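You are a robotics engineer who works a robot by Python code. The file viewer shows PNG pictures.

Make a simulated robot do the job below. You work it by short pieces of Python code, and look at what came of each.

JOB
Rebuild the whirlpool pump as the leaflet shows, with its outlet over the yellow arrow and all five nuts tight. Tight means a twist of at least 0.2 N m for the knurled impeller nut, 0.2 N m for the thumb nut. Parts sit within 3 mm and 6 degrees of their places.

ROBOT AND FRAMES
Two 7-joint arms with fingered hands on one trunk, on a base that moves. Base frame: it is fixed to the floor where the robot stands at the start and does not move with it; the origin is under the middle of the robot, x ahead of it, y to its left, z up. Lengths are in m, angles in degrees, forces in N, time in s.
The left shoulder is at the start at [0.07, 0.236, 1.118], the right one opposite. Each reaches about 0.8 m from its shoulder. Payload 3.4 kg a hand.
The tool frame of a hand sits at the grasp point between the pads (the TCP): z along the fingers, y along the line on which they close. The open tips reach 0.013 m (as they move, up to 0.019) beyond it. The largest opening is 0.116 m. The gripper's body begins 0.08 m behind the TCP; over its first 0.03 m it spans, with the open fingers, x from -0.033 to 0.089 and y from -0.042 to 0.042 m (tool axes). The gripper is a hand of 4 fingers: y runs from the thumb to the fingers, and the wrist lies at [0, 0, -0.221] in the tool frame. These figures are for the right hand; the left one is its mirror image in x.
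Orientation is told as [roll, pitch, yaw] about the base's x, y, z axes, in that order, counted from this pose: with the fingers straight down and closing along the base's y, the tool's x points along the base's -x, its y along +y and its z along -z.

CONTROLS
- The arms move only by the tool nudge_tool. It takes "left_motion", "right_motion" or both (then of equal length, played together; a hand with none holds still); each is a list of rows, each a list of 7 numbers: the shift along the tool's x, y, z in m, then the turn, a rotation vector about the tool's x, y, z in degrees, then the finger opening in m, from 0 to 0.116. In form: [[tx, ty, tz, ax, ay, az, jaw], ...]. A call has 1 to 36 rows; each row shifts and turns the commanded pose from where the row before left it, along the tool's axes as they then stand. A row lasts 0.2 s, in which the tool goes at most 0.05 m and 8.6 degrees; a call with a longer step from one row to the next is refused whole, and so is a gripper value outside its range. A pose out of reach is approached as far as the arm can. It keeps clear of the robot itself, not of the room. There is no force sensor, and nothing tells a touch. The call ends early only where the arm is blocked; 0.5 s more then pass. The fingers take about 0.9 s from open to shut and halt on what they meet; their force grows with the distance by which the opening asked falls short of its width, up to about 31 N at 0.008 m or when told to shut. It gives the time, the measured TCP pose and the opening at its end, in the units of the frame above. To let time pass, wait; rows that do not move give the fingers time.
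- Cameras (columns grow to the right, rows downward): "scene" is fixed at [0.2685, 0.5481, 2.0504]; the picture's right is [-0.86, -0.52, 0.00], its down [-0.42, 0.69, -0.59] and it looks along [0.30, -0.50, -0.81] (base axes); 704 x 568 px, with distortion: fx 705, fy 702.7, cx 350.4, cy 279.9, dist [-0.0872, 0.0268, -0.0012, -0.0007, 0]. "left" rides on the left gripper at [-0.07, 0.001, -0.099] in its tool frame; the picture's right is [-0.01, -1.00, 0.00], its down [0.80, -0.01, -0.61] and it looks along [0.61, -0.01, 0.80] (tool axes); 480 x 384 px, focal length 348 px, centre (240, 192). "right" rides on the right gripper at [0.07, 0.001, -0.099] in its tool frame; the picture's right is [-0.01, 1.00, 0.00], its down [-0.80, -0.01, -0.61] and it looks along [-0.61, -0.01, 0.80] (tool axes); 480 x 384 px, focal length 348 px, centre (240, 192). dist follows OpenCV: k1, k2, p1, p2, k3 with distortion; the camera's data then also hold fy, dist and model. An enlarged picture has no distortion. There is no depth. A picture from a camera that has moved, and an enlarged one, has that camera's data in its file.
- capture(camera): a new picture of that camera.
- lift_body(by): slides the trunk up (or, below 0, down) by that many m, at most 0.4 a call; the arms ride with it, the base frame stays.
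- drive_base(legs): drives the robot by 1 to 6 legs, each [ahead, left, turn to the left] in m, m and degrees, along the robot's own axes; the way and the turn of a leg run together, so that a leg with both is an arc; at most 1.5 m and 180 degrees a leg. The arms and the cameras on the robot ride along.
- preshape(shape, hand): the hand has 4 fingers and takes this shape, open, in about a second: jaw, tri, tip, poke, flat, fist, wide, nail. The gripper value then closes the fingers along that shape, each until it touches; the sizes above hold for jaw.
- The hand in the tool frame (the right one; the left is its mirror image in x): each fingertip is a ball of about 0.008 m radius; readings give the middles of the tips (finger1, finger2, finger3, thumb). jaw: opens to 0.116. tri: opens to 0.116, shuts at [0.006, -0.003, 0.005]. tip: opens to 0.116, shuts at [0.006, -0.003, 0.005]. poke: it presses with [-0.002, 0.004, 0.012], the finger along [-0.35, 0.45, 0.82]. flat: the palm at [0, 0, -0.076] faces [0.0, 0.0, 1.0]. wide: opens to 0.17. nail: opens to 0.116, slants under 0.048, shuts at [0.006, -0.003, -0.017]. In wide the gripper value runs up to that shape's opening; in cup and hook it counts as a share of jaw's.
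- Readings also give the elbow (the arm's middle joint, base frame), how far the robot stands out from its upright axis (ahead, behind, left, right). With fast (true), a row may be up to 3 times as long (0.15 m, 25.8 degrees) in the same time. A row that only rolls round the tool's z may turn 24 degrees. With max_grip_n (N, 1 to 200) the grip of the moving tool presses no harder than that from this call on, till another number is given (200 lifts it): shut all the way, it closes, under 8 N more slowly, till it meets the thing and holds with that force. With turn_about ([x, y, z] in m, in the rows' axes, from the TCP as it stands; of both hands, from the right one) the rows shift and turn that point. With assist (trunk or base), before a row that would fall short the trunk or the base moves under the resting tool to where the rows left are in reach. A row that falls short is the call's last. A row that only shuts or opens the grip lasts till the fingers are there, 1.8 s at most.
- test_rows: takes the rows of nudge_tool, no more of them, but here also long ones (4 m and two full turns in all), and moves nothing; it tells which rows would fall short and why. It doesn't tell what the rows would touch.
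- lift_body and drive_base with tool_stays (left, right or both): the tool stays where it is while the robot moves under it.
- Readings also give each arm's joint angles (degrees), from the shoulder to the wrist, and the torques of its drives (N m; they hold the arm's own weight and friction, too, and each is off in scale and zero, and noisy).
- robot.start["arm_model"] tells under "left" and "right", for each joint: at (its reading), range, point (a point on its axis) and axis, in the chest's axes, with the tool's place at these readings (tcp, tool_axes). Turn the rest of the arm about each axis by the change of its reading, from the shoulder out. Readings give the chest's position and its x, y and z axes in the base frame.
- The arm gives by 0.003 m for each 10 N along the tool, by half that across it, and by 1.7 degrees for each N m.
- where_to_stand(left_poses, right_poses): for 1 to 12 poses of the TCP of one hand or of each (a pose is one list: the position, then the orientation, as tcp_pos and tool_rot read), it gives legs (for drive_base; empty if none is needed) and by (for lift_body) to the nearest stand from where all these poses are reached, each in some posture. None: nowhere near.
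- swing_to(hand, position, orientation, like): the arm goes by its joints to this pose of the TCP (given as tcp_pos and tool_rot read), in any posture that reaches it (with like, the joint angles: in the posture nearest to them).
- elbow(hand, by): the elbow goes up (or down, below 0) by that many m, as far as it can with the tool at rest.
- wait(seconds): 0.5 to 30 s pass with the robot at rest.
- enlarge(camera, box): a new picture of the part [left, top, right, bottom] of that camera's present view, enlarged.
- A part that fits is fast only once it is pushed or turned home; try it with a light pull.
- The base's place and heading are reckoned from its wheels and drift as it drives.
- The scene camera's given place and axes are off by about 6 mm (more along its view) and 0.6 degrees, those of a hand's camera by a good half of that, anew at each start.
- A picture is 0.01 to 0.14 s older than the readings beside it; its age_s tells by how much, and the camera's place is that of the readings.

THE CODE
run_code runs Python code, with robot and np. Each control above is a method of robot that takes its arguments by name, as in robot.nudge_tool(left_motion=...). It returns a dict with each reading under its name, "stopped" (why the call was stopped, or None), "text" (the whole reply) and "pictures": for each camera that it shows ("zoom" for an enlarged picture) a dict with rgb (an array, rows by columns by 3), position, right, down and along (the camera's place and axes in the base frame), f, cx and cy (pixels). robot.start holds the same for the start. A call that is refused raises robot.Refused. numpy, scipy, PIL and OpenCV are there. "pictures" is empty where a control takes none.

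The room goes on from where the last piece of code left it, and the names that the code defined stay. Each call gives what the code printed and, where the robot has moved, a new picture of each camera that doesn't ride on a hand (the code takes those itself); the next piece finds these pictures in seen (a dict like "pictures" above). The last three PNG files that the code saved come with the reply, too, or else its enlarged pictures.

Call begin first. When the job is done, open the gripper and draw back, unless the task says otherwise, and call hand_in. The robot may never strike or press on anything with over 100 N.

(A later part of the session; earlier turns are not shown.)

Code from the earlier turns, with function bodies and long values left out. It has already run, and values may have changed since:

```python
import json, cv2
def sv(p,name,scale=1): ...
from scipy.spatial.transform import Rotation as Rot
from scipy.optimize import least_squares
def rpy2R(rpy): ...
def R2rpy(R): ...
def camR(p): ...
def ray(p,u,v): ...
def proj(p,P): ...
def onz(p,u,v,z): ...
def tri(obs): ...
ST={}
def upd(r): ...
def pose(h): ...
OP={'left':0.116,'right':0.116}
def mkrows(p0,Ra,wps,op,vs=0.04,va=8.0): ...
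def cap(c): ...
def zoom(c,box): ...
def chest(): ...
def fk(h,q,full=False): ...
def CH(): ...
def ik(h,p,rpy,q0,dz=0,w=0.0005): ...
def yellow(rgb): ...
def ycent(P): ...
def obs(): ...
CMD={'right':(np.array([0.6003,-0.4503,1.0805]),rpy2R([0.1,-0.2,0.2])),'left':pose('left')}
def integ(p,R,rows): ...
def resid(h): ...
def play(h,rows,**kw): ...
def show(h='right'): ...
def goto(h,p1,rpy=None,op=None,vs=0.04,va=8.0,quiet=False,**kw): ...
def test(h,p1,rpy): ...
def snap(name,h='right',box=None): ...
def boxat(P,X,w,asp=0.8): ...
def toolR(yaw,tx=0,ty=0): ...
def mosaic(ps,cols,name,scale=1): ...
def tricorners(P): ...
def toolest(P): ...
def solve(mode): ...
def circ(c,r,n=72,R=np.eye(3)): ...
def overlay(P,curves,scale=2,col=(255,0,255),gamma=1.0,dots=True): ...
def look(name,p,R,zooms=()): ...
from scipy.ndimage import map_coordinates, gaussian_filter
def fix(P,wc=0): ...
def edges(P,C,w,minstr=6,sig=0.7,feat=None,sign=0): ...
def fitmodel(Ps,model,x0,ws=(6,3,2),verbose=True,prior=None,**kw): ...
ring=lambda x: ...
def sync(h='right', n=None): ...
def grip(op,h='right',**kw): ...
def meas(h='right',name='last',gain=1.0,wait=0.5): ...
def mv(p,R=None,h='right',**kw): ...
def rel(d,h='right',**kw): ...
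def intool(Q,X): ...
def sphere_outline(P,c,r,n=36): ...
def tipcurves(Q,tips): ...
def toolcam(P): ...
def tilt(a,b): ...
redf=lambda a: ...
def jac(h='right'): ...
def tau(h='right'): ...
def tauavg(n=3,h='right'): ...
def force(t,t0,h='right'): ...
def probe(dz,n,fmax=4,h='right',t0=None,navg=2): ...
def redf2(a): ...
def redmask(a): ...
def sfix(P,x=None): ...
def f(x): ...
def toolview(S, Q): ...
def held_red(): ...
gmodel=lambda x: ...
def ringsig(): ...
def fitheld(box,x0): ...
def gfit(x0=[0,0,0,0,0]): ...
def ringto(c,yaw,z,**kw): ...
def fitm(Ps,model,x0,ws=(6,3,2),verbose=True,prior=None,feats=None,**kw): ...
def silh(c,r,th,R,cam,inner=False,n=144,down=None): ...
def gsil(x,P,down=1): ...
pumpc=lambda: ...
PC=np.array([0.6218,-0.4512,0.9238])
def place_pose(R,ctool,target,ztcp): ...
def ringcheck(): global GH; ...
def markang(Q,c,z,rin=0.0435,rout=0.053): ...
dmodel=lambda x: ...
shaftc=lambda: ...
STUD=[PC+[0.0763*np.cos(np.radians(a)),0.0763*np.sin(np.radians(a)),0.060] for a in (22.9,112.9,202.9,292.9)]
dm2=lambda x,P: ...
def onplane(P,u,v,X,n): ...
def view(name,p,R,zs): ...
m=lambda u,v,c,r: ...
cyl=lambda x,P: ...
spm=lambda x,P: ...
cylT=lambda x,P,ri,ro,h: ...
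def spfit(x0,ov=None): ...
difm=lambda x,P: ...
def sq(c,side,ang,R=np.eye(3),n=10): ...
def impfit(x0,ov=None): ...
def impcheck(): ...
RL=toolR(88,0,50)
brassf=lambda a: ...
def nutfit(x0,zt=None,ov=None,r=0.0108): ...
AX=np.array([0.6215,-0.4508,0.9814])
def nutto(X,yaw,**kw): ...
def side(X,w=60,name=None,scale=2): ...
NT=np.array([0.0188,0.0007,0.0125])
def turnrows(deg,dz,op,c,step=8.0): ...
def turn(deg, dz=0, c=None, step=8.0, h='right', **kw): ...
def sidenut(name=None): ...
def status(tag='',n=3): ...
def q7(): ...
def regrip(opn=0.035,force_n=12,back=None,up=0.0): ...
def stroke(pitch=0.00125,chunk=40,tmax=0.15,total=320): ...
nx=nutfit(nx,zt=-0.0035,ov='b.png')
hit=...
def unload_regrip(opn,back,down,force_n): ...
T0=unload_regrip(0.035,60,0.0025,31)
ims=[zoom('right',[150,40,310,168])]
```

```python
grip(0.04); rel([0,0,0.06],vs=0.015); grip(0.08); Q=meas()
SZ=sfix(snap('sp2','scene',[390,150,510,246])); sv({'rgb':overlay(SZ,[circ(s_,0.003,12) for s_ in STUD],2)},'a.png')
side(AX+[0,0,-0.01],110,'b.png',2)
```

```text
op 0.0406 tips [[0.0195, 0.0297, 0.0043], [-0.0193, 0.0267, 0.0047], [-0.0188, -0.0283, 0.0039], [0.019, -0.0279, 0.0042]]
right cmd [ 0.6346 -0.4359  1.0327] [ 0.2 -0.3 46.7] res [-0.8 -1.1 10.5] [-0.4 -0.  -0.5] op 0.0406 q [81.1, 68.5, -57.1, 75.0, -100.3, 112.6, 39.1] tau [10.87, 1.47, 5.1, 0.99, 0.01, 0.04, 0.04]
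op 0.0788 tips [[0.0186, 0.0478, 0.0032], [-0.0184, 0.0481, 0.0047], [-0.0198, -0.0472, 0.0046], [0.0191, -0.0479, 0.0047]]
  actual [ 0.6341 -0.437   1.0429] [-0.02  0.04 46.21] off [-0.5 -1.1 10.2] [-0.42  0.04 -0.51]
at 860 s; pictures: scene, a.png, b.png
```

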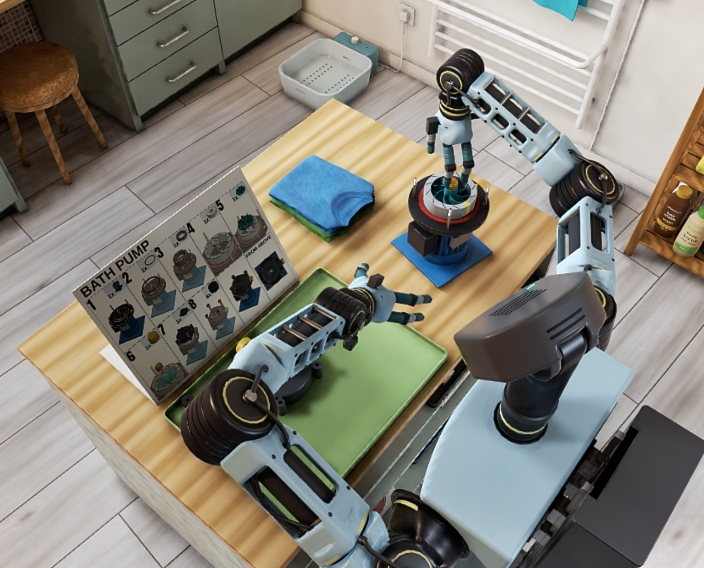

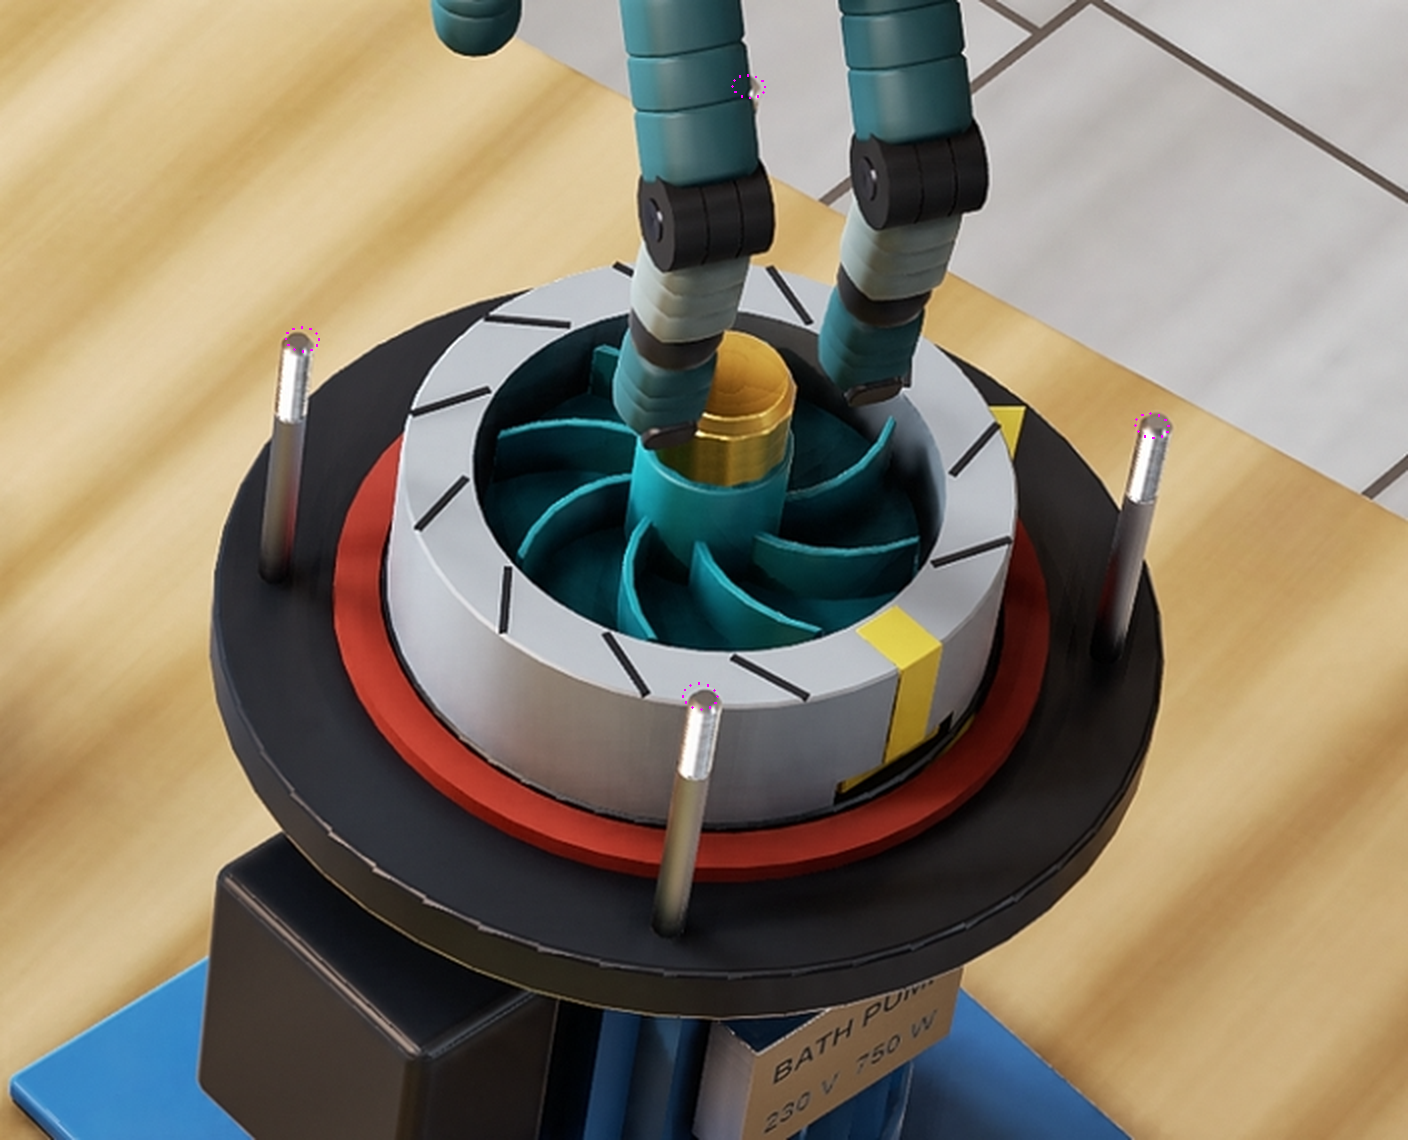

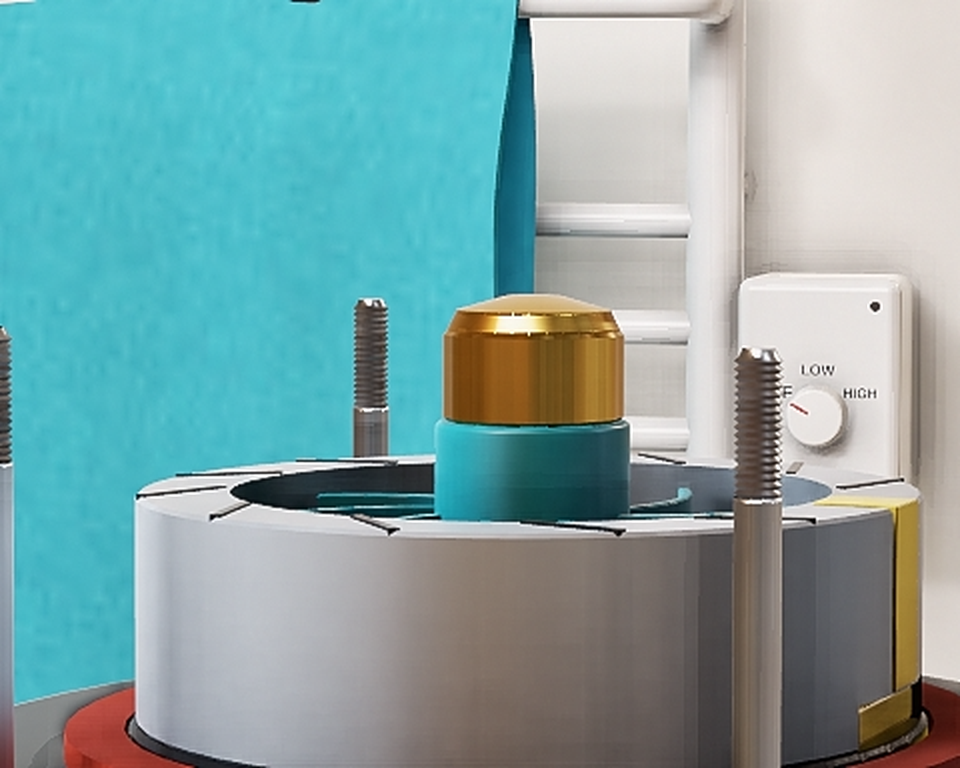

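```python
print(ST['right_elbow'],ST['chest position'],ST['trunk travel left (down, up)'])
goto('left',[0.58,0.20,1.02],RL,vs=0.03)
r=upd(robot.elbow(hand='right',by=0.08)); show(); print(ST['right_elbow'],ST['chest position'])
grip(0.116); SV={}
for yaw in (68,158,248,-22):
    if yaw==-22: mv([PC[0],PC[1],1.035],[0,0,110],quiet=True)
    R=toolR(yaw); p=PC+R[:,0]*0.035; p[2]=1.03
    mv(p,R,quiet=True); Q=meas(gain=0.7); SV[yaw]=[]
    for k in range(4):
        uv=proj(Q,STUD[k])[0]
        if 20<uv[0]<460 and 15<uv[1]<370: SV[yaw].append((k,fix(snap('z',box=boxat(Q,STUD[k],50)))))
allz=[(y,k,z) for y in SV for k,z in SV[y]]; print([(y,k) for y,k,z in allz])
mosaic([overlay(z,[circ(STUD[k],0.0018,16)],0.6) for y,k,z in allz],4,'a.png',1.2)
```

```text
[0.3519, -0.3842, 1.1543] [0.2321, 0.1167, 1.1572] [-0.663, 0.277]
left cmd [0.58 0.2  1.02] [ 0. 50. 88.] res [ 1.1  0.3 -1.3] [ 0.   0.2 -0. ] op 0.116 q [121.5, 90.1, -118.7, 139.4, -54.6, 52.4, 44.4] tau [5.18, -3.05, 4.88, -0.45, 0.23, -0.46, 0.05]
right cmd [ 0.6346 -0.4359  1.0327] [ 0.2 -0.3 46.7] res [-0.9 -1.6 10.1] [-0.4  0.1 -0.5] op 0.0793 q [132.5, 66.8, -127.0, 73.5, -76.0, 97.2, 38.1] tau [10.3, -7.25, 5.06, -1.78, -0.03, -0.07, -0.03]
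[0.3365, -0.3795, 1.2189] [0.2293, 0.1187, 1.1461]
op 0.1151 tips [[0.0189, 0.0665, 0.0038], [-0.0182, 0.0658, 0.0055], [-0.0189, -0.0663, 0.0053], [0.0194, -0.0664, 0.0044]]
  actual [ 0.609  -0.4815  1.0297] [ 0.17 -0.25 67.82] off [-0.3  0.4 10. ] [-0.21  0.09 -0.63]
  actual [ 0.6551 -0.4664  1.0316] [  0.37   0.08 157.92] off [ 0.3 -1.  11.1] [-0.47  0.13 -0.68]
  actual [ 0.6351 -0.4199  1.0306] [   0.14    0.01 -111.89] off [ 0.4 -1.9 11.5] [-0.5   0.04 -0.61]
  actual [ 0.5891 -0.4375  1.0303] [  0.12   0.26 -21.79] off [ 0.2 -1.5 11.7] [-0.36  0.17 -0.46]
[(68, 0), (68, 1), (68, 2), (68, 3), (158, 0), (158, 1), (158, 2), (158, 3), (248, 0), (248, 1), (248, 2), (248, 3), (-22, 0), (-22, 1), (-22, 2), (-22, 3)]
at 882 s; pictures: scene, a.png
```

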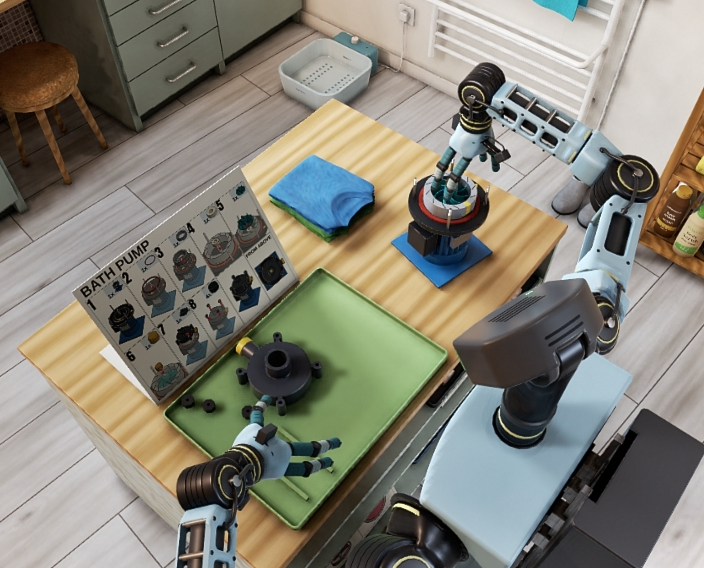

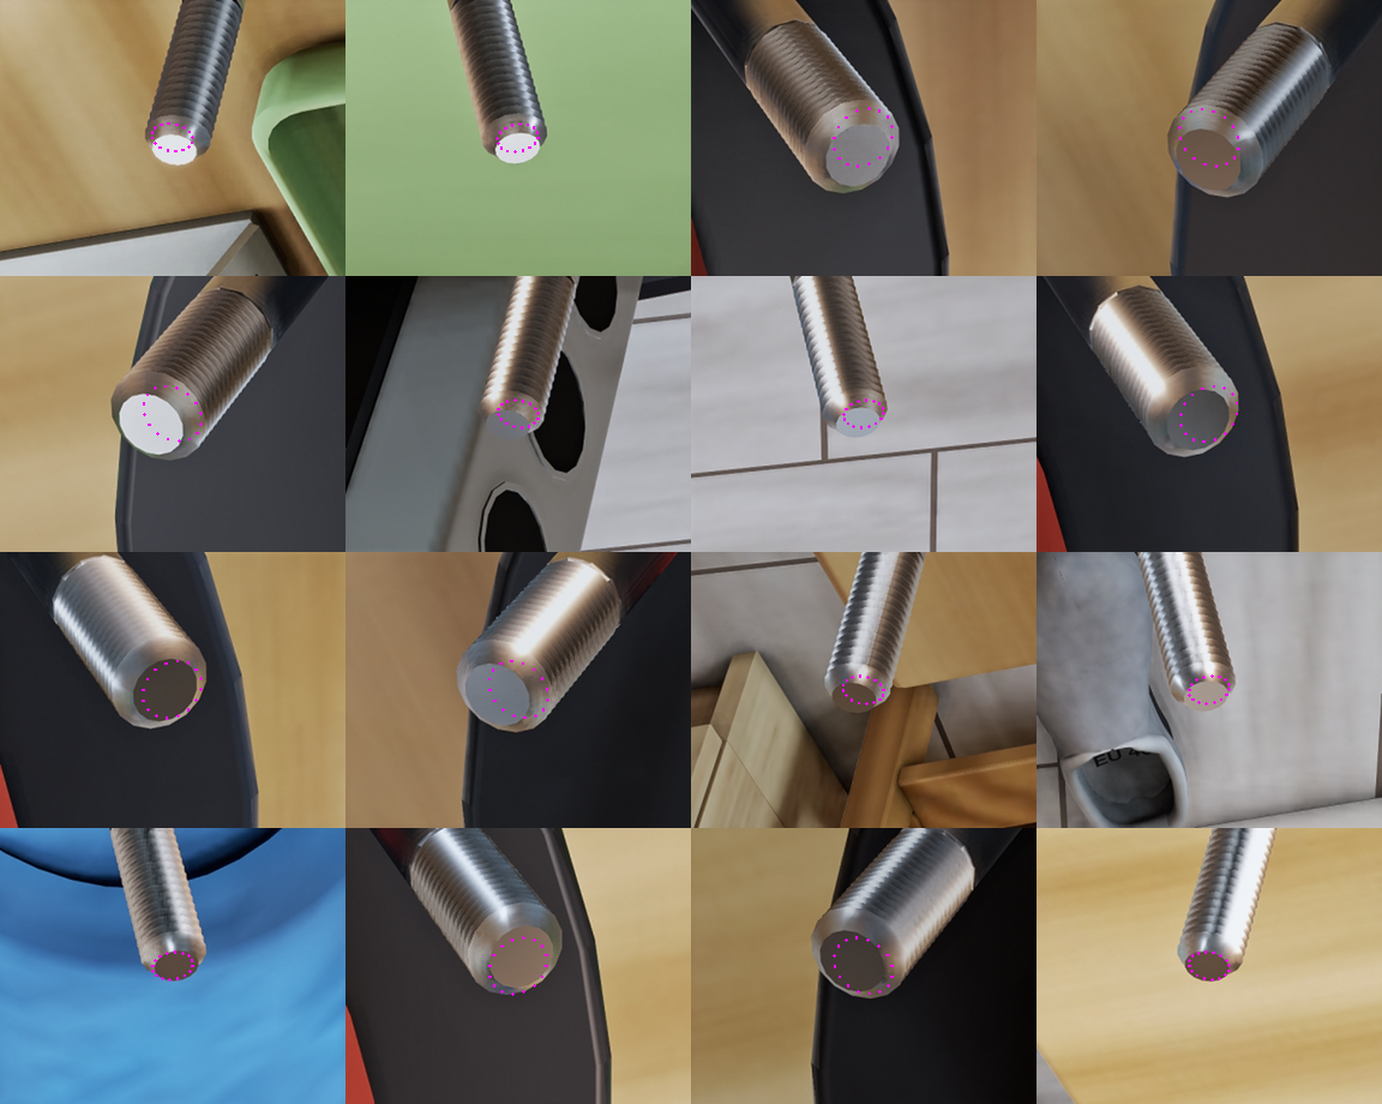

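```python
oc=[(174,149),(517,148),(856,155),(1208,158),(149,423),(513,423),(858,422),(1198,420),(164,689),(497,694),(856,696),(1206,696),(174,966),(522,957),(856,961),(1208,965)]
def four(c,r,a): return np.array([[c[0]+r*np.cos(a+k*np.pi/2),c[1]+r*np.sin(a+k*np.pi/2),c[2]] for k in range(4)])
def f(x):
    S=four(x[:3],x[3],x[4]); o=[]
    for i,(y,k,z) in enumerate(allz):
        uv=np.array([oc[i][0]/0.72-480*(i%4),oc[i][1]/0.72-384*(i//4)])+0.7; j=i//4
        Xs=S[k]+x[5+3*j:8+3*j]; o+=list((proj(z,Xs)[0]-uv)/z['f']*np.linalg.norm(Xs-z['position'])/0.00015)
    return np.r_[o,x[5:]/0.0005]
s=least_squares(f,np.r_[PC[0],PC[1],0.984,0.0765,np.radians(23),np.zeros(12)],x_scale=1e-3); print(s.x[:4],np.degrees(s.x[4]),np.abs(s.fun[:32]).mean()*0.15,(s.x[5:]*1e3).round(1))
SC,SR,SA=s.x[:3].copy(),s.x[3],s.x[4]; STUD=four(SC,SR,SA); print(STUD)
goto('left',[0.56,0.33,1.08],toolR(88,0,30),vs=0.03)
mv([0.62,-0.30,1.05],[0,0,60]); mv([0.68,-0.05,0.97],[0,0,80]); print(ST['right_elbow'])
HC=np.array([0.7494,0.031,0.806]); LUG=four(HC,0.077,np.radians(36.2))
A=view('h1',[0.745,0.005,0.93],toolR(81),[(LUG[k],60) for k in range(4)]+[(HC+[0,0,0.04],120)])
B=view('h2',[0.725,0.033,0.93],toolR(0),[(LUG[k],60) for k in range(4)]+[(HC+[0,0,0.04],120)])
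C=view('h3',[0.745,0.033,0.93],toolR(171),[(LUG[k],60) for k in range(4)]+[(HC+[0,0,0.04],120)])
mosaic(A+B+C,6,'a.png',0.55)
```

```text
[ 0.6217 -0.4506  0.9846  0.0763] 23.052501354010563 0.08227847048982485 [ 0.6  0.2 -0.3  0.4  0.1  0.2 -0.4 -0.   0.3 -0.6 -0.4 -0.2]
[[ 0.6919 -0.4207  0.9846]
 [ 0.5918 -0.3804  0.9846]
 [ 0.5515 -0.4804  0.9846]
 [ 0.6515 -0.5207  0.9846]]
left cmd [0.56 0.33 1.08] [ 0. 30. 88.] res [ 2.7 -1.   0.7] [-0.2 -0.1  0.2] op 0.116 q [129.2, 100.0, -98.5, 133.7, -51.8, 93.4, 49.9] tau [3.45, -4.93, 4.13, -1.76, 0.09, -0.32, 0.04]
right cmd [ 0.6198 -0.2985  1.0383] [ 0.  -0.4 60.5] res [ 1.6 -2.5 10.7] [-0.5 -0.  -0.5] op 0.1152 q [132.8, 68.5, -119.7, 100.3, -74.0, 97.9, 50.8] tau [9.18, -5.68, 5.58, -1.98, -0.08, 0.03, -0.04]
right cmd [ 0.6798 -0.0485  0.9583] [-0.1 -0.4 80.5] res [ 4.  -2.1  8.7] [-0.5  0.3 -0.4] op 0.1152 q [115.2, 30.2, -113.7, 97.2, -69.5, 77.9, 62.2] tau [12.51, 0.16, 5.16, -1.95, -0.12, -0.02, -0.01]
[0.4784, -0.2707, 1.2445]
  actual [0.7476 0.0047 0.926 ] [ 0.12  0.03 80.7 ] off [ 2.1 -1.7  8.9] [-0.36  0.26 -0.67]
  actual [0.7271 0.031  0.9282] [-0.42 -0.13  0.53] off [ 3.5 -3.1  7.6] [-0.66  0.17 -0.3 ]
  actual [0.7449 0.0321 0.9306] [ -0.2   -0.21 170.97] off [ 3.4 -3.8  8.1] [-0.5   0.29 -0.32]
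at 901 s; pictures: scene, a.png
```

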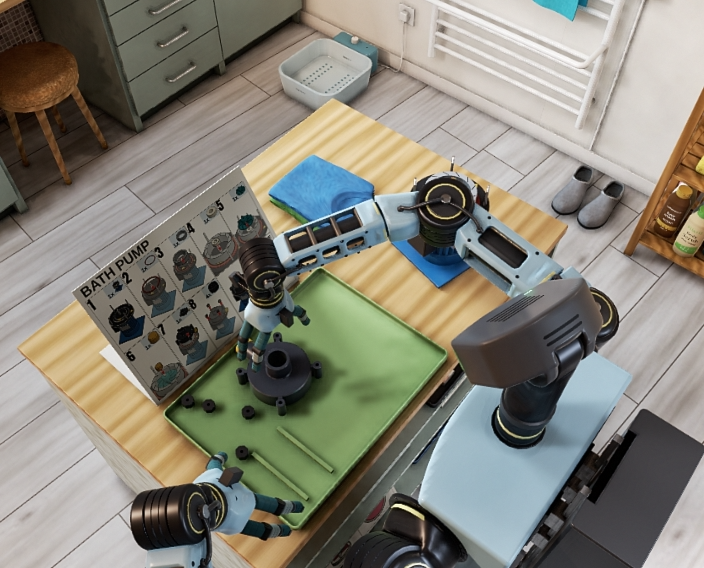

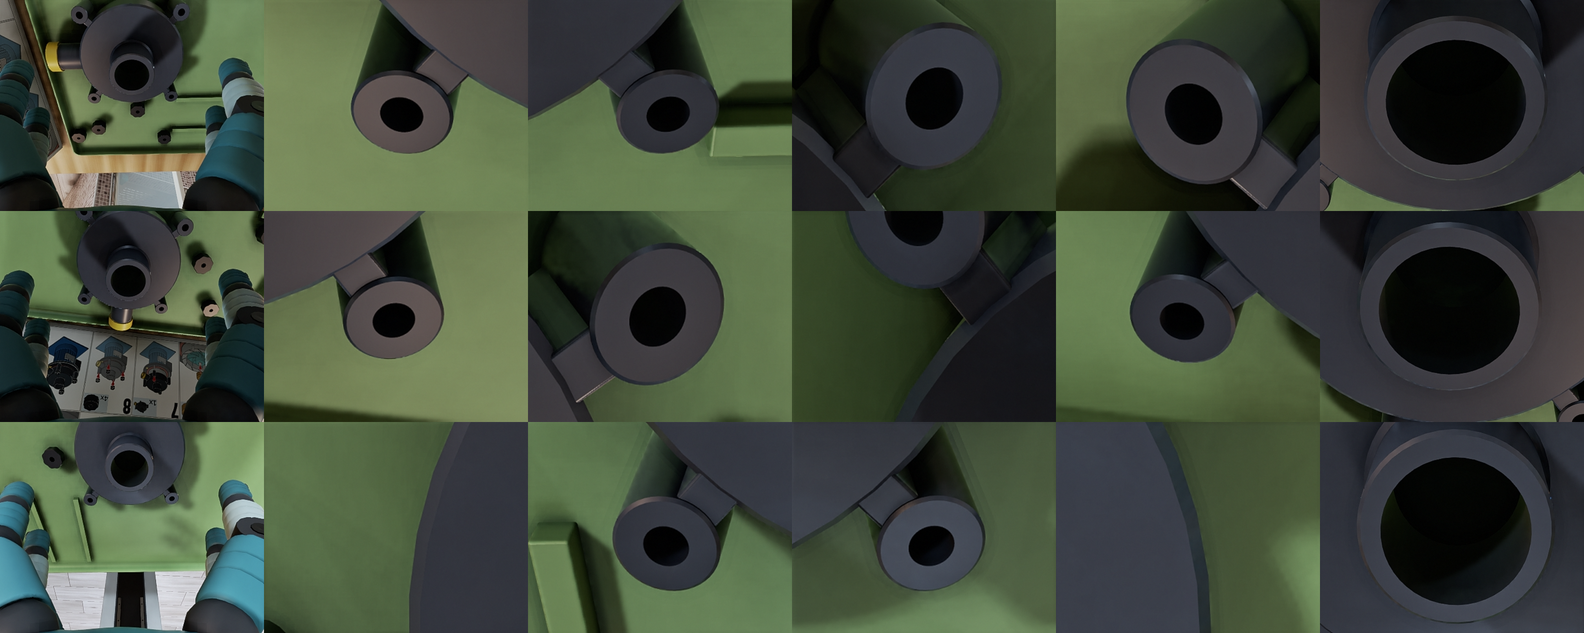

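```python
def darkblob(P,X):
    g=gaussian_filter(P['rgb'].astype(float).mean(-1),1.5); u,v=proj(P,X)[0]; H,W=g.shape
    if not(10<u<W-10 and 10<v<H-10): return None
    rad=P['f']/np.linalg.norm(X-P['position'])*0.0062; yy,xx=np.mgrid[:H,:W]; near=np.hypot(xx-u,yy-v)<rad
    lo=np.percentile(g[near],5); hi=np.percentile(g[near],75); m=(g<lo+0.55*(hi-lo)).astype(np.uint8)
    n,l,st,cen=cv2.connectedComponentsWithStats(m); best=None
    for k in range(1,n):
        d=np.hypot(*(cen[k]-[u,v])); a=st[k,4]/(np.pi*(rad*0.0037/0.0062)**2)
        if d<rad and 0.4<a<1.6 and st[k,0]>0 and st[k,1]>0 and (best is None or d<best[0]): best=(d,cen[k]+0.5,st[k,2],st[k,3])
    return best
ob=[]
for j,Vw in enumerate((A,B,C)):
    for k in range(4):
        b=darkblob(Vw[1+k],LUG[k])
        if b: ob.append((j,k,Vw[1+k],b[1])); print(j,k,b[1],b[2]/Vw[1+k]['f']*np.linalg.norm(LUG[k]-Vw[1+k]['position']))
def f(x):
    S=four(x[:3],SR,x[3]); o=[]
    for j,k,z,uv in ob:
        Xs=S[k]+x[4+3*j:7+3*j]; o+=list((proj(z,Xs)[0]-uv)/z['f']*np.linalg.norm(Xs-z['position'])/0.00015)
    return np.r_[o,x[4:]/0.0005]
s=least_squares(f,np.r_[HC,np.radians(36.2),np.zeros(9)],x_scale=1e-3); print(s.x[:3],np.degrees(s.x[3]),np.abs(s.fun[:-9]).mean()*0.15)
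HC=s.x[:3].copy(); HA=s.x[3]
tb=fitm([A[5],B[5],C[5]],lambda x,P:[circ(x[:3],x[3],72),circ([x[0],x[1],x[2]-0.001],x[4],72)],[HC[0],HC[1],0.846,0.017,0.022],ws=(8,4,2),minstr=2)
mosaic([overlay(z,[circ(tb[:3],tb[3]),circ(tb[:3],tb[4])],1,gamma=0.6) for z in (A[5],B[5],C[5])],3,'a.png')
```

```text
0 0 [250.5939 208.8292] 0.007855728110899993
0 1 [254.8322 207.9997] 0.007830164349133497
0 2 [258.768 179.473] 0.008729667544807848
0 3 [250.3616 207.6977] 0.008853701453594383
1 0 [236.0235 199.0892] 0.007787446485224732
1 1 [235.6412 192.2288] 0.008802777966026125
1 3 [229.167  200.5709] 0.007967812458300262
2 1 [250.8321 225.9126] 0.007910951762263472
2 2 [253.5804 225.4714] 0.007856395180379703
[0.748  0.0305 0.8102] 36.27144998311188 0.020292083832606927
fit [0.7479 0.0303 0.8478 0.0187 0.0235] n 319 med 0.61
at 901 s; pictures: a.png
```

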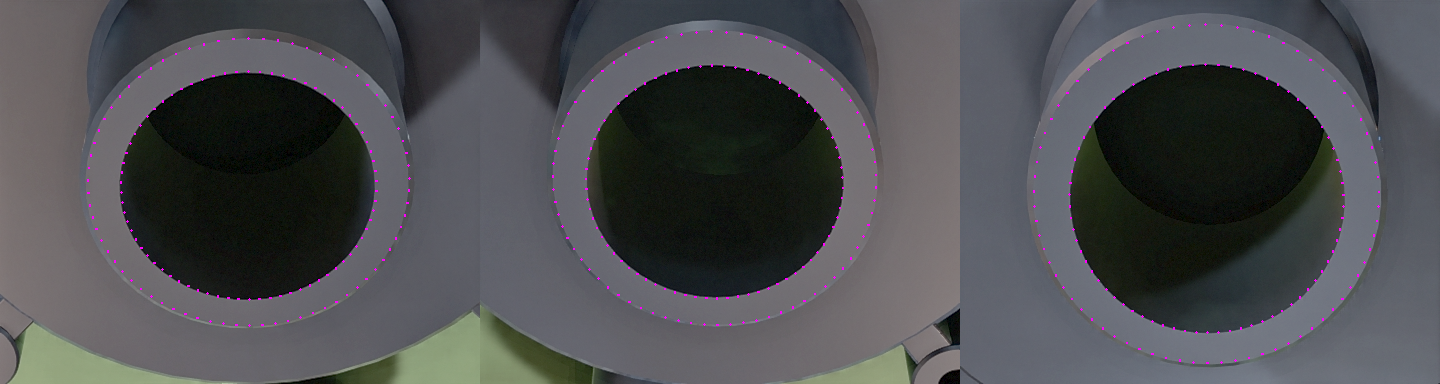

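```python
R=rpy2R([0,0,126.3]); grip(0.056)
mv([HC[0],HC[1],0.875],R,vs=0.02); Q=meas(gain=0.7)
Z=fix(snap('z',box=boxat(Q,tb[:3],200))); t2=fitm([Z],lambda x,P:[circ([x[0],x[1],0.8478],x[2],72)],[HC[0],HC[1],0.0187],ws=(8,4,2),minstr=2)
e=np.r_[t2[:2],0]-Q['ep']; print(e); rel([e[0],e[1],0.838-Q['ep'][2]],vs=0.008); Q=meas(gain=0.5); a=Q['rgb']
grip(0.04); grip(0.0,max_grip_n=31); T0=tauavg(4); show()
rel([0,0,0.012],vs=0.003); print(force(tauavg(4),T0)); Q=meas(gain=0.3)
mosaic([a,Q],2,'a.png',1.6)
```

```text
op 0.0547 tips [[0.0188, 0.036, 0.0046], [-0.019, 0.0354, 0.004], [-0.0195, -0.0342, 0.0042], [0.0188, -0.0357, 0.0036]]
right cmd [0.7446 0.0342 0.8669] [ -0.5  -0.2 126.6] res [ 5.6 -4.4  8. ] [-0.4 -0.  -0.3] op 0.0557 q [96.5, 8.8, -110.3, 69.4, -77.0, 74.1, 13.3] tau [14.62, -0.05, 5.19, -1.76, -0.01, 0.02, -0.01]
  actual [0.7498 0.0295 0.8747] [ -0.23   0.11 126.32] off [ 4.7 -4.4  7.9] [-0.46  0.12 -0.31]
fit [0.7487 0.0293 0.0185] n 72 med 0.02
[-0.0011 -0.0002 -0.8747]
right cmd [0.7435 0.034  0.8302] [ -0.5  -0.2 126.6] res [ 4.7 -4.7  8.2] [-0.5  0.1 -0.3] op 0.0557 q [92.8, 7.9, -112.1, 68.0, -79.1, 70.8, 13.3] tau [14.72, 0.6, 4.53, -1.2, -0.1, -0.05, 0.02]
  actual [0.7478 0.0289 0.8382] [ -0.22   0.07 126.36] off [ 4.5 -4.7  7.9] [-0.44  0.09 -0.28]
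op 0.0404 tips [[0.0193, 0.0288, 0.0048], [-0.0193, 0.0279, 0.0049], [-0.0191, -0.0283, 0.0051], [0.0189, -0.0281, 0.0046]]
op 0.0324 tips [[0.0189, 0.0229, 0.0041], [-0.0192, 0.0223, 0.0033], [-0.019, -0.0231, 0.0032], [0.0193, -0.022, 0.0025]]
right cmd [0.7435 0.034  0.8302] [ -0.5  -0.2 126.6] res [ 5.1 -4.6  8.1] [-0.5  0.1 -0.3] op 0.0324 q [92.8, 7.9, -112.0, 67.9, -79.1, 70.8, 13.3] tau [15.88, -0.04, 5.63, -1.65, -0.1, -0.02, 0.0]
right cmd [0.7435 0.034  0.8422] [ -0.5  -0.2 126.6] res [ 3.7 -4.5  7.9] [-0.5  0.1 -0.3] op 0.0328 q [94.1, 8.5, -111.4, 69.0, -78.5, 71.9, 13.6] tau [15.78, -0.21, 5.57, -2.0, -0.11, -0.05, -0.02]
(array([-0.1733, -0.0605,  0.4787]), np.float64(0.3490898977176233))
  actual [0.7472 0.029  0.8497] [ -0.14   0.09 126.33] off [ 4.2 -4.8  7.8] [-0.46  0.1  -0.29]
at 916 s; pictures: scene, a.png
```

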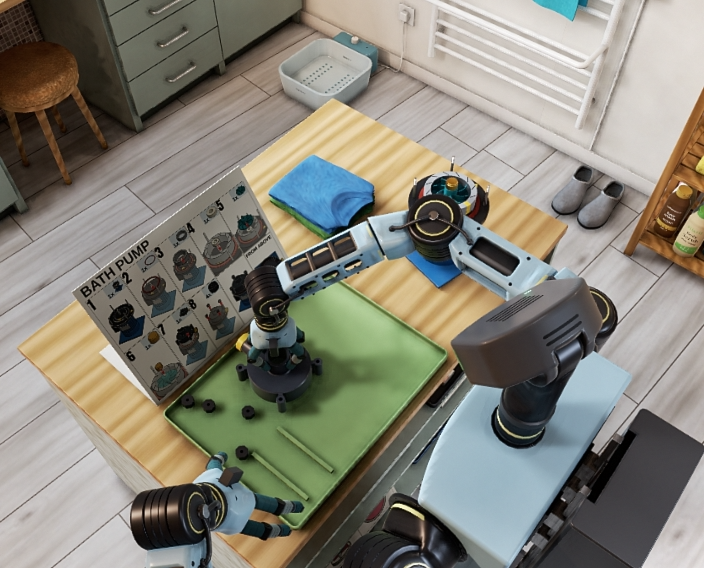

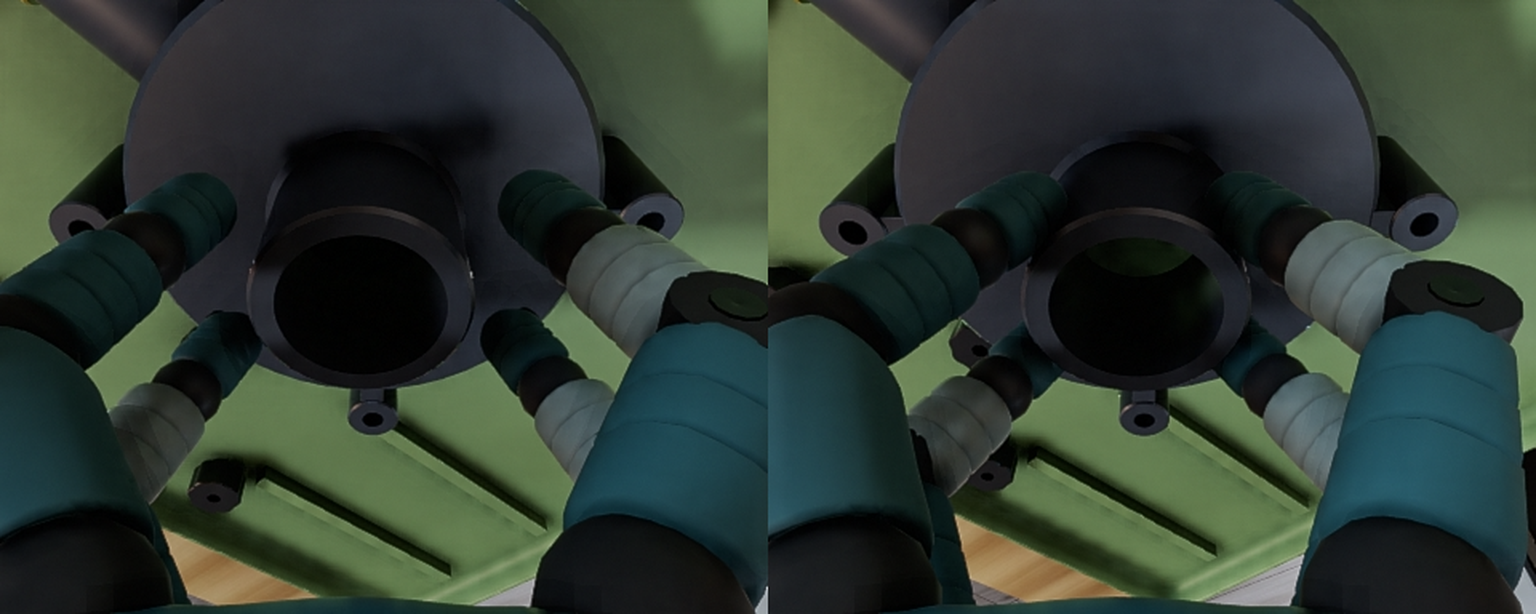

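```python
def hpts(x):
    Rr=Rot.from_rotvec([x[3],x[4],0]).as_matrix()@Rot.from_rotvec([0,0,x[5]]).as_matrix()
    L=np.array([[0,SR,0],[-SR,0,0],[0,-SR,0],[SR,0,0]])@Rr.T+x[:3]; return L,Rr
def hfit(x0,ov=None):
    P=toolcam(snap('f')); L,Rr=hpts(x0); ob=[];ims=[]
    for k in range(3):
        Z=toolcam(snap('z',box=boxat(P,L[k],50))); b=darkblob(Z,L[k]); ims.append(Z)
        if b: ob.append((k,Z,b[1]))
    ct=x0[:3]+Rr@[0,0,-0.0385]; Zt=toolcam(snap('z',box=boxat(P,ct,170)))
    ci=fitm([Zt],lambda x,P:[circ([x[0],x[1],ct[2]],x[2],72)],[ct[0],ct[1],0.0186],ws=(6,3,2),minstr=2,verbose=False); uvt=proj(Zt,np.array([ci[0],ci[1],ct[2]]))[0]
    def f(x):
        L,Rr=hpts(x); o=[(proj(Z,L[k])[0]-uv)/Z['f']*0.15/0.0001 for k,Z,uv in ob]
        o.append((proj(Zt,x[:3]+Rr@[0,0,-x[6]])[0]-uvt)/Zt['f']*0.12/0.0001); o.append([(x[6]-0.0385)/0.001, x[3]/0.03,x[4]/0.03, (x[:3]+Rr@[0,0,-0.025])[0]/0.0004]); return np.concatenate(o)
    s=least_squares(f,np.r_[x0[:6],0.0385],x_scale=1e-3); x=s.x
    print('n',len(ob),'centre',(x[:3]*1e3).round(2),'tilt/turn',np.degrees(x[3:6]).round(2),'h',(x[6]*1e3).round(1),'res',np.abs(s.fun).max().round(1),'op',ST['right_opening'])
    if ov: L,Rr=hpts(x); mosaic([overlay(ims[k],[circ(L[k],0.0039,24)],1,gamma=0.6) for k in range(3)],3,ov)
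    return x[:6]
HH=hfit(np.array([0,0,0.029,0,0,0.]))
for i in range(2):
    rel([0.0,0.0,0.04],vs=0.02,quiet=True); rel([0,0,-0.04],vs=0.02,quiet=True); HH=hfit(HH,'a.png')
```

```text
n 3 centre [-0.3   0.11 27.65] tilt/turn [0.11 0.11 0.21] h 36.9 res 1.6 op 0.0326
n 3 centre [-0.32  0.06 27.67] tilt/turn [-0.05 -0.08  0.29] h 36.9 res 1.6 op 0.0324
n 3 centre [-0.39  0.07 27.69] tilt/turn [-0.16 -0.15  0.12] h 36.9 res 1.6 op 0.0324
at 921 s; pictures: scene, a.png
```

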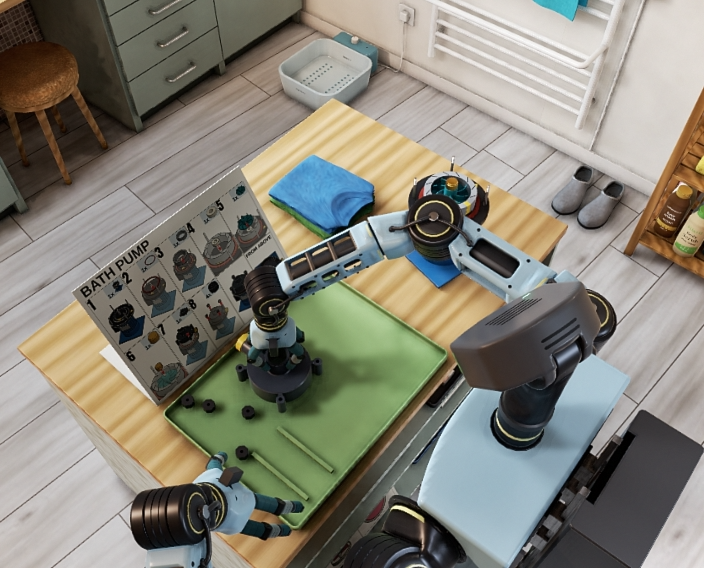

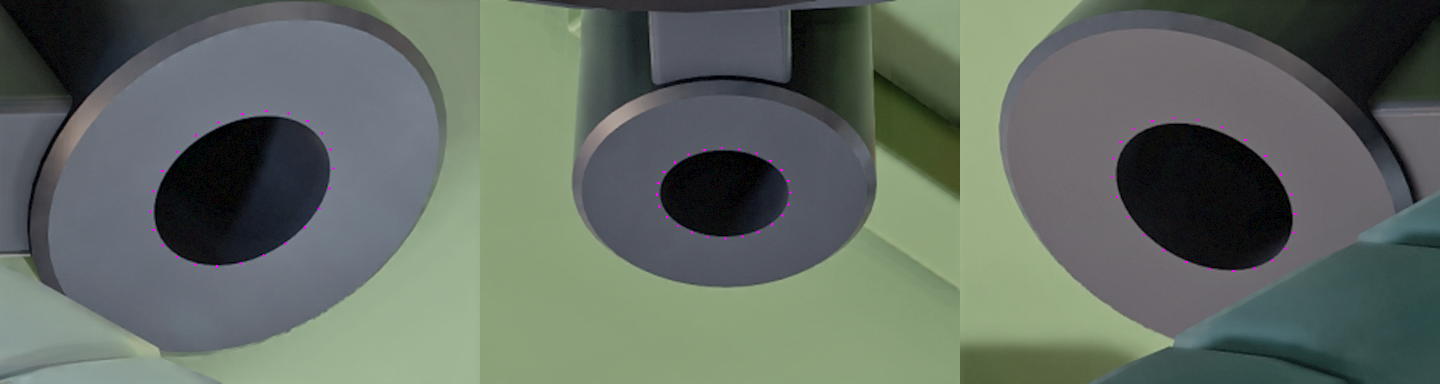

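```python
mv([0.72,0.0,0.91],[0,0,126.3],vs=0.015,quiet=True); mv([0.65,-0.15,0.97],[0,0,23.1],vs=0.02,va=5,quiet=True); mv([0.63,-0.22,1.078],[0,0,23.1],vs=0.02); HH=hfit(HH)
mv([SC[0],SC[1],1.078],[0,0,23.1],vs=0.02); Q=meas(); HH=hfit(HH)
goto('left',[0.57,0.1,1.0],RL,vs=0.03,quiet=True); goto('left',[0.56,-0.10,0.985],RL,vs=0.03)
Q=meas(gain=0.5); sv(Q,'a.png',1.6); side([SC[0],SC[1],0.99],170,'b.png',2.5)
```

```text
right cmd [ 0.6258 -0.2152  1.0702] [ 0.4 -0.3 23.4] res [ 2.3 -4.  10.3] [-0.4  0.5 -0.1] op 0.0323 q [136.5, 57.5, -119.1, 102.5, -64.6, 96.4, 99.0] tau [11.19, -3.78, 5.82, -2.6, -0.13, 0.14, 0.03]
n 3 centre [-0.52  0.04 27.71] tilt/turn [-0.54 -0.33  0.12] h 36.9 res 1.6 op 0.0323
right cmd [ 0.6175 -0.4457  1.0702] [ 0.4 -0.3 23.4] res [ 4.8 -5.  13.7] [-0.4  0.2 -0.2] op 0.0323 q [135.0, 66.8, -123.3, 69.9, -77.7, 103.9, 58.3] tau [10.61, -7.74, 5.59, -1.51, -0.12, 0.04, 0.03]
  actual [ 0.6209 -0.4504  1.0834] [ 0.09  0.11 23.19] off [ 3.4 -4.6 13.1] [-0.42  0.24 -0.2 ]
n 3 centre [-0.57  0.04 27.68] tilt/turn [-0.54 -0.37  0.17] h 36.9 res 1.6 op 0.0323
left cmd [ 0.56  -0.1    0.985] [ 0. 50. 88.] res [ 0.2 -0.5 -0.9] [0.2 0.3 0.1] op 0.116 q [116.2, 14.1, -114.8, 115.1, -94.1, 15.6, 115.7] tau [9.64, 1.75, 5.4, -2.37, -0.21, -0.71, 0.01]
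  actual [ 0.62   -0.4515  1.0824] [ 0.08  0.1  23.22] off [ 3.  -5.2 12.7] [-0.42  0.23 -0.18]
at 940 s; pictures: scene, a.png, b.png
```

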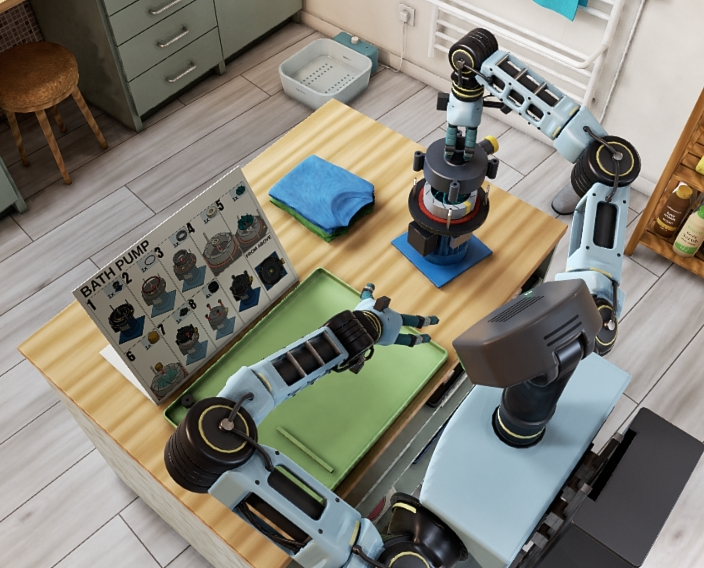

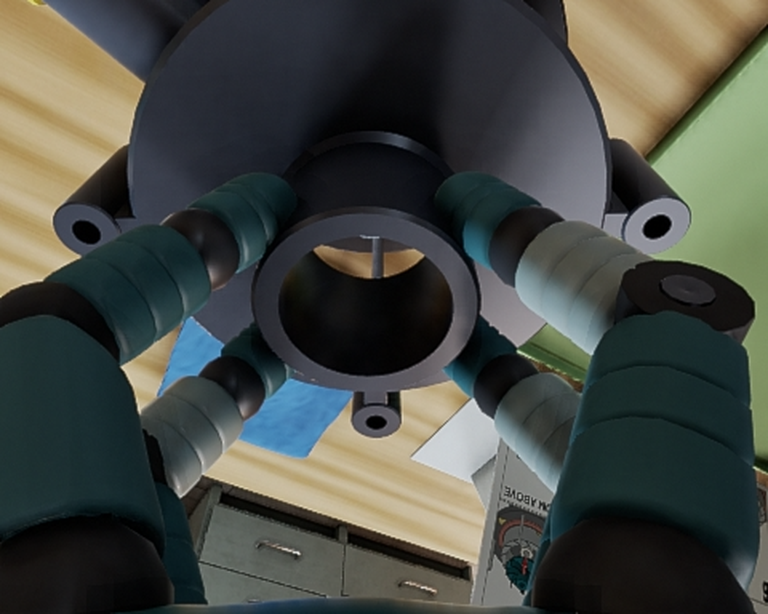

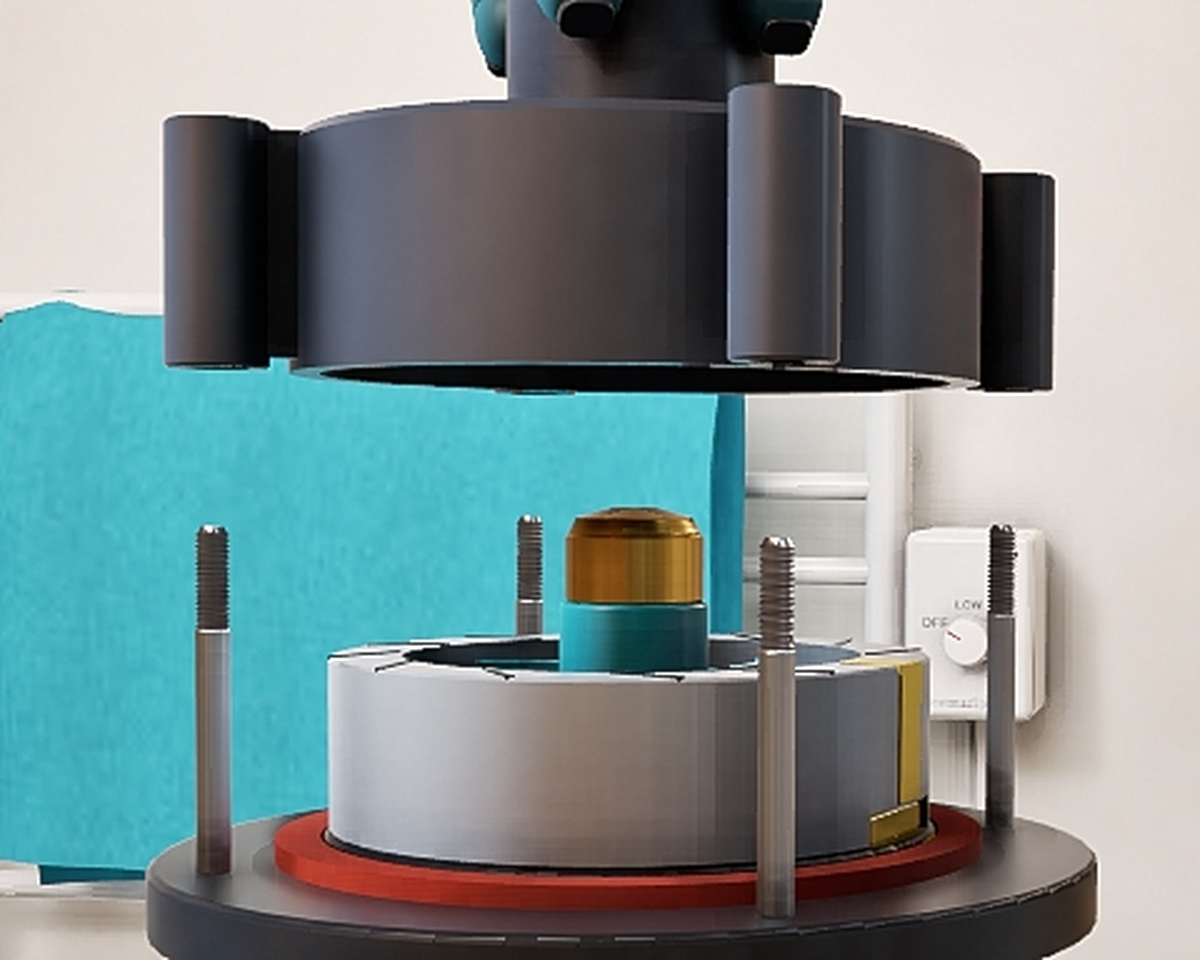

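```python
rel([0.0013,0.0005,-0.017],vs=0.008)
Q=meas()
ZL=side([SC[0],SC[1],0.992],230,'/tmp/a.png',2)
S=zoom('scene',[405,140,505,232]); sv(S,'/tmp/b.png',1)
sv(Q,'/tmp/c.png',2)
```

```text
right cmd [ 0.6188 -0.4452  1.0532] [ 0.4 -0.3 23.4] res [ 1.2 -3.1 12.9] [-0.4  0.2 -0.2] op 0.0324 q [134.2, 68.5, -123.3, 72.7, -78.3, 102.5, 59.7] tau [10.57, -7.35, 5.64, -1.61, -0.08, 0.02, -0.01]
  actual [ 0.6198 -0.4489  1.0658] [ 0.08  0.11 23.19] off [ 1.  -3.7 12.5] [-0.43  0.24 -0.19]
at 942 s; pictures: scene, a.png, b.png, c.png
```

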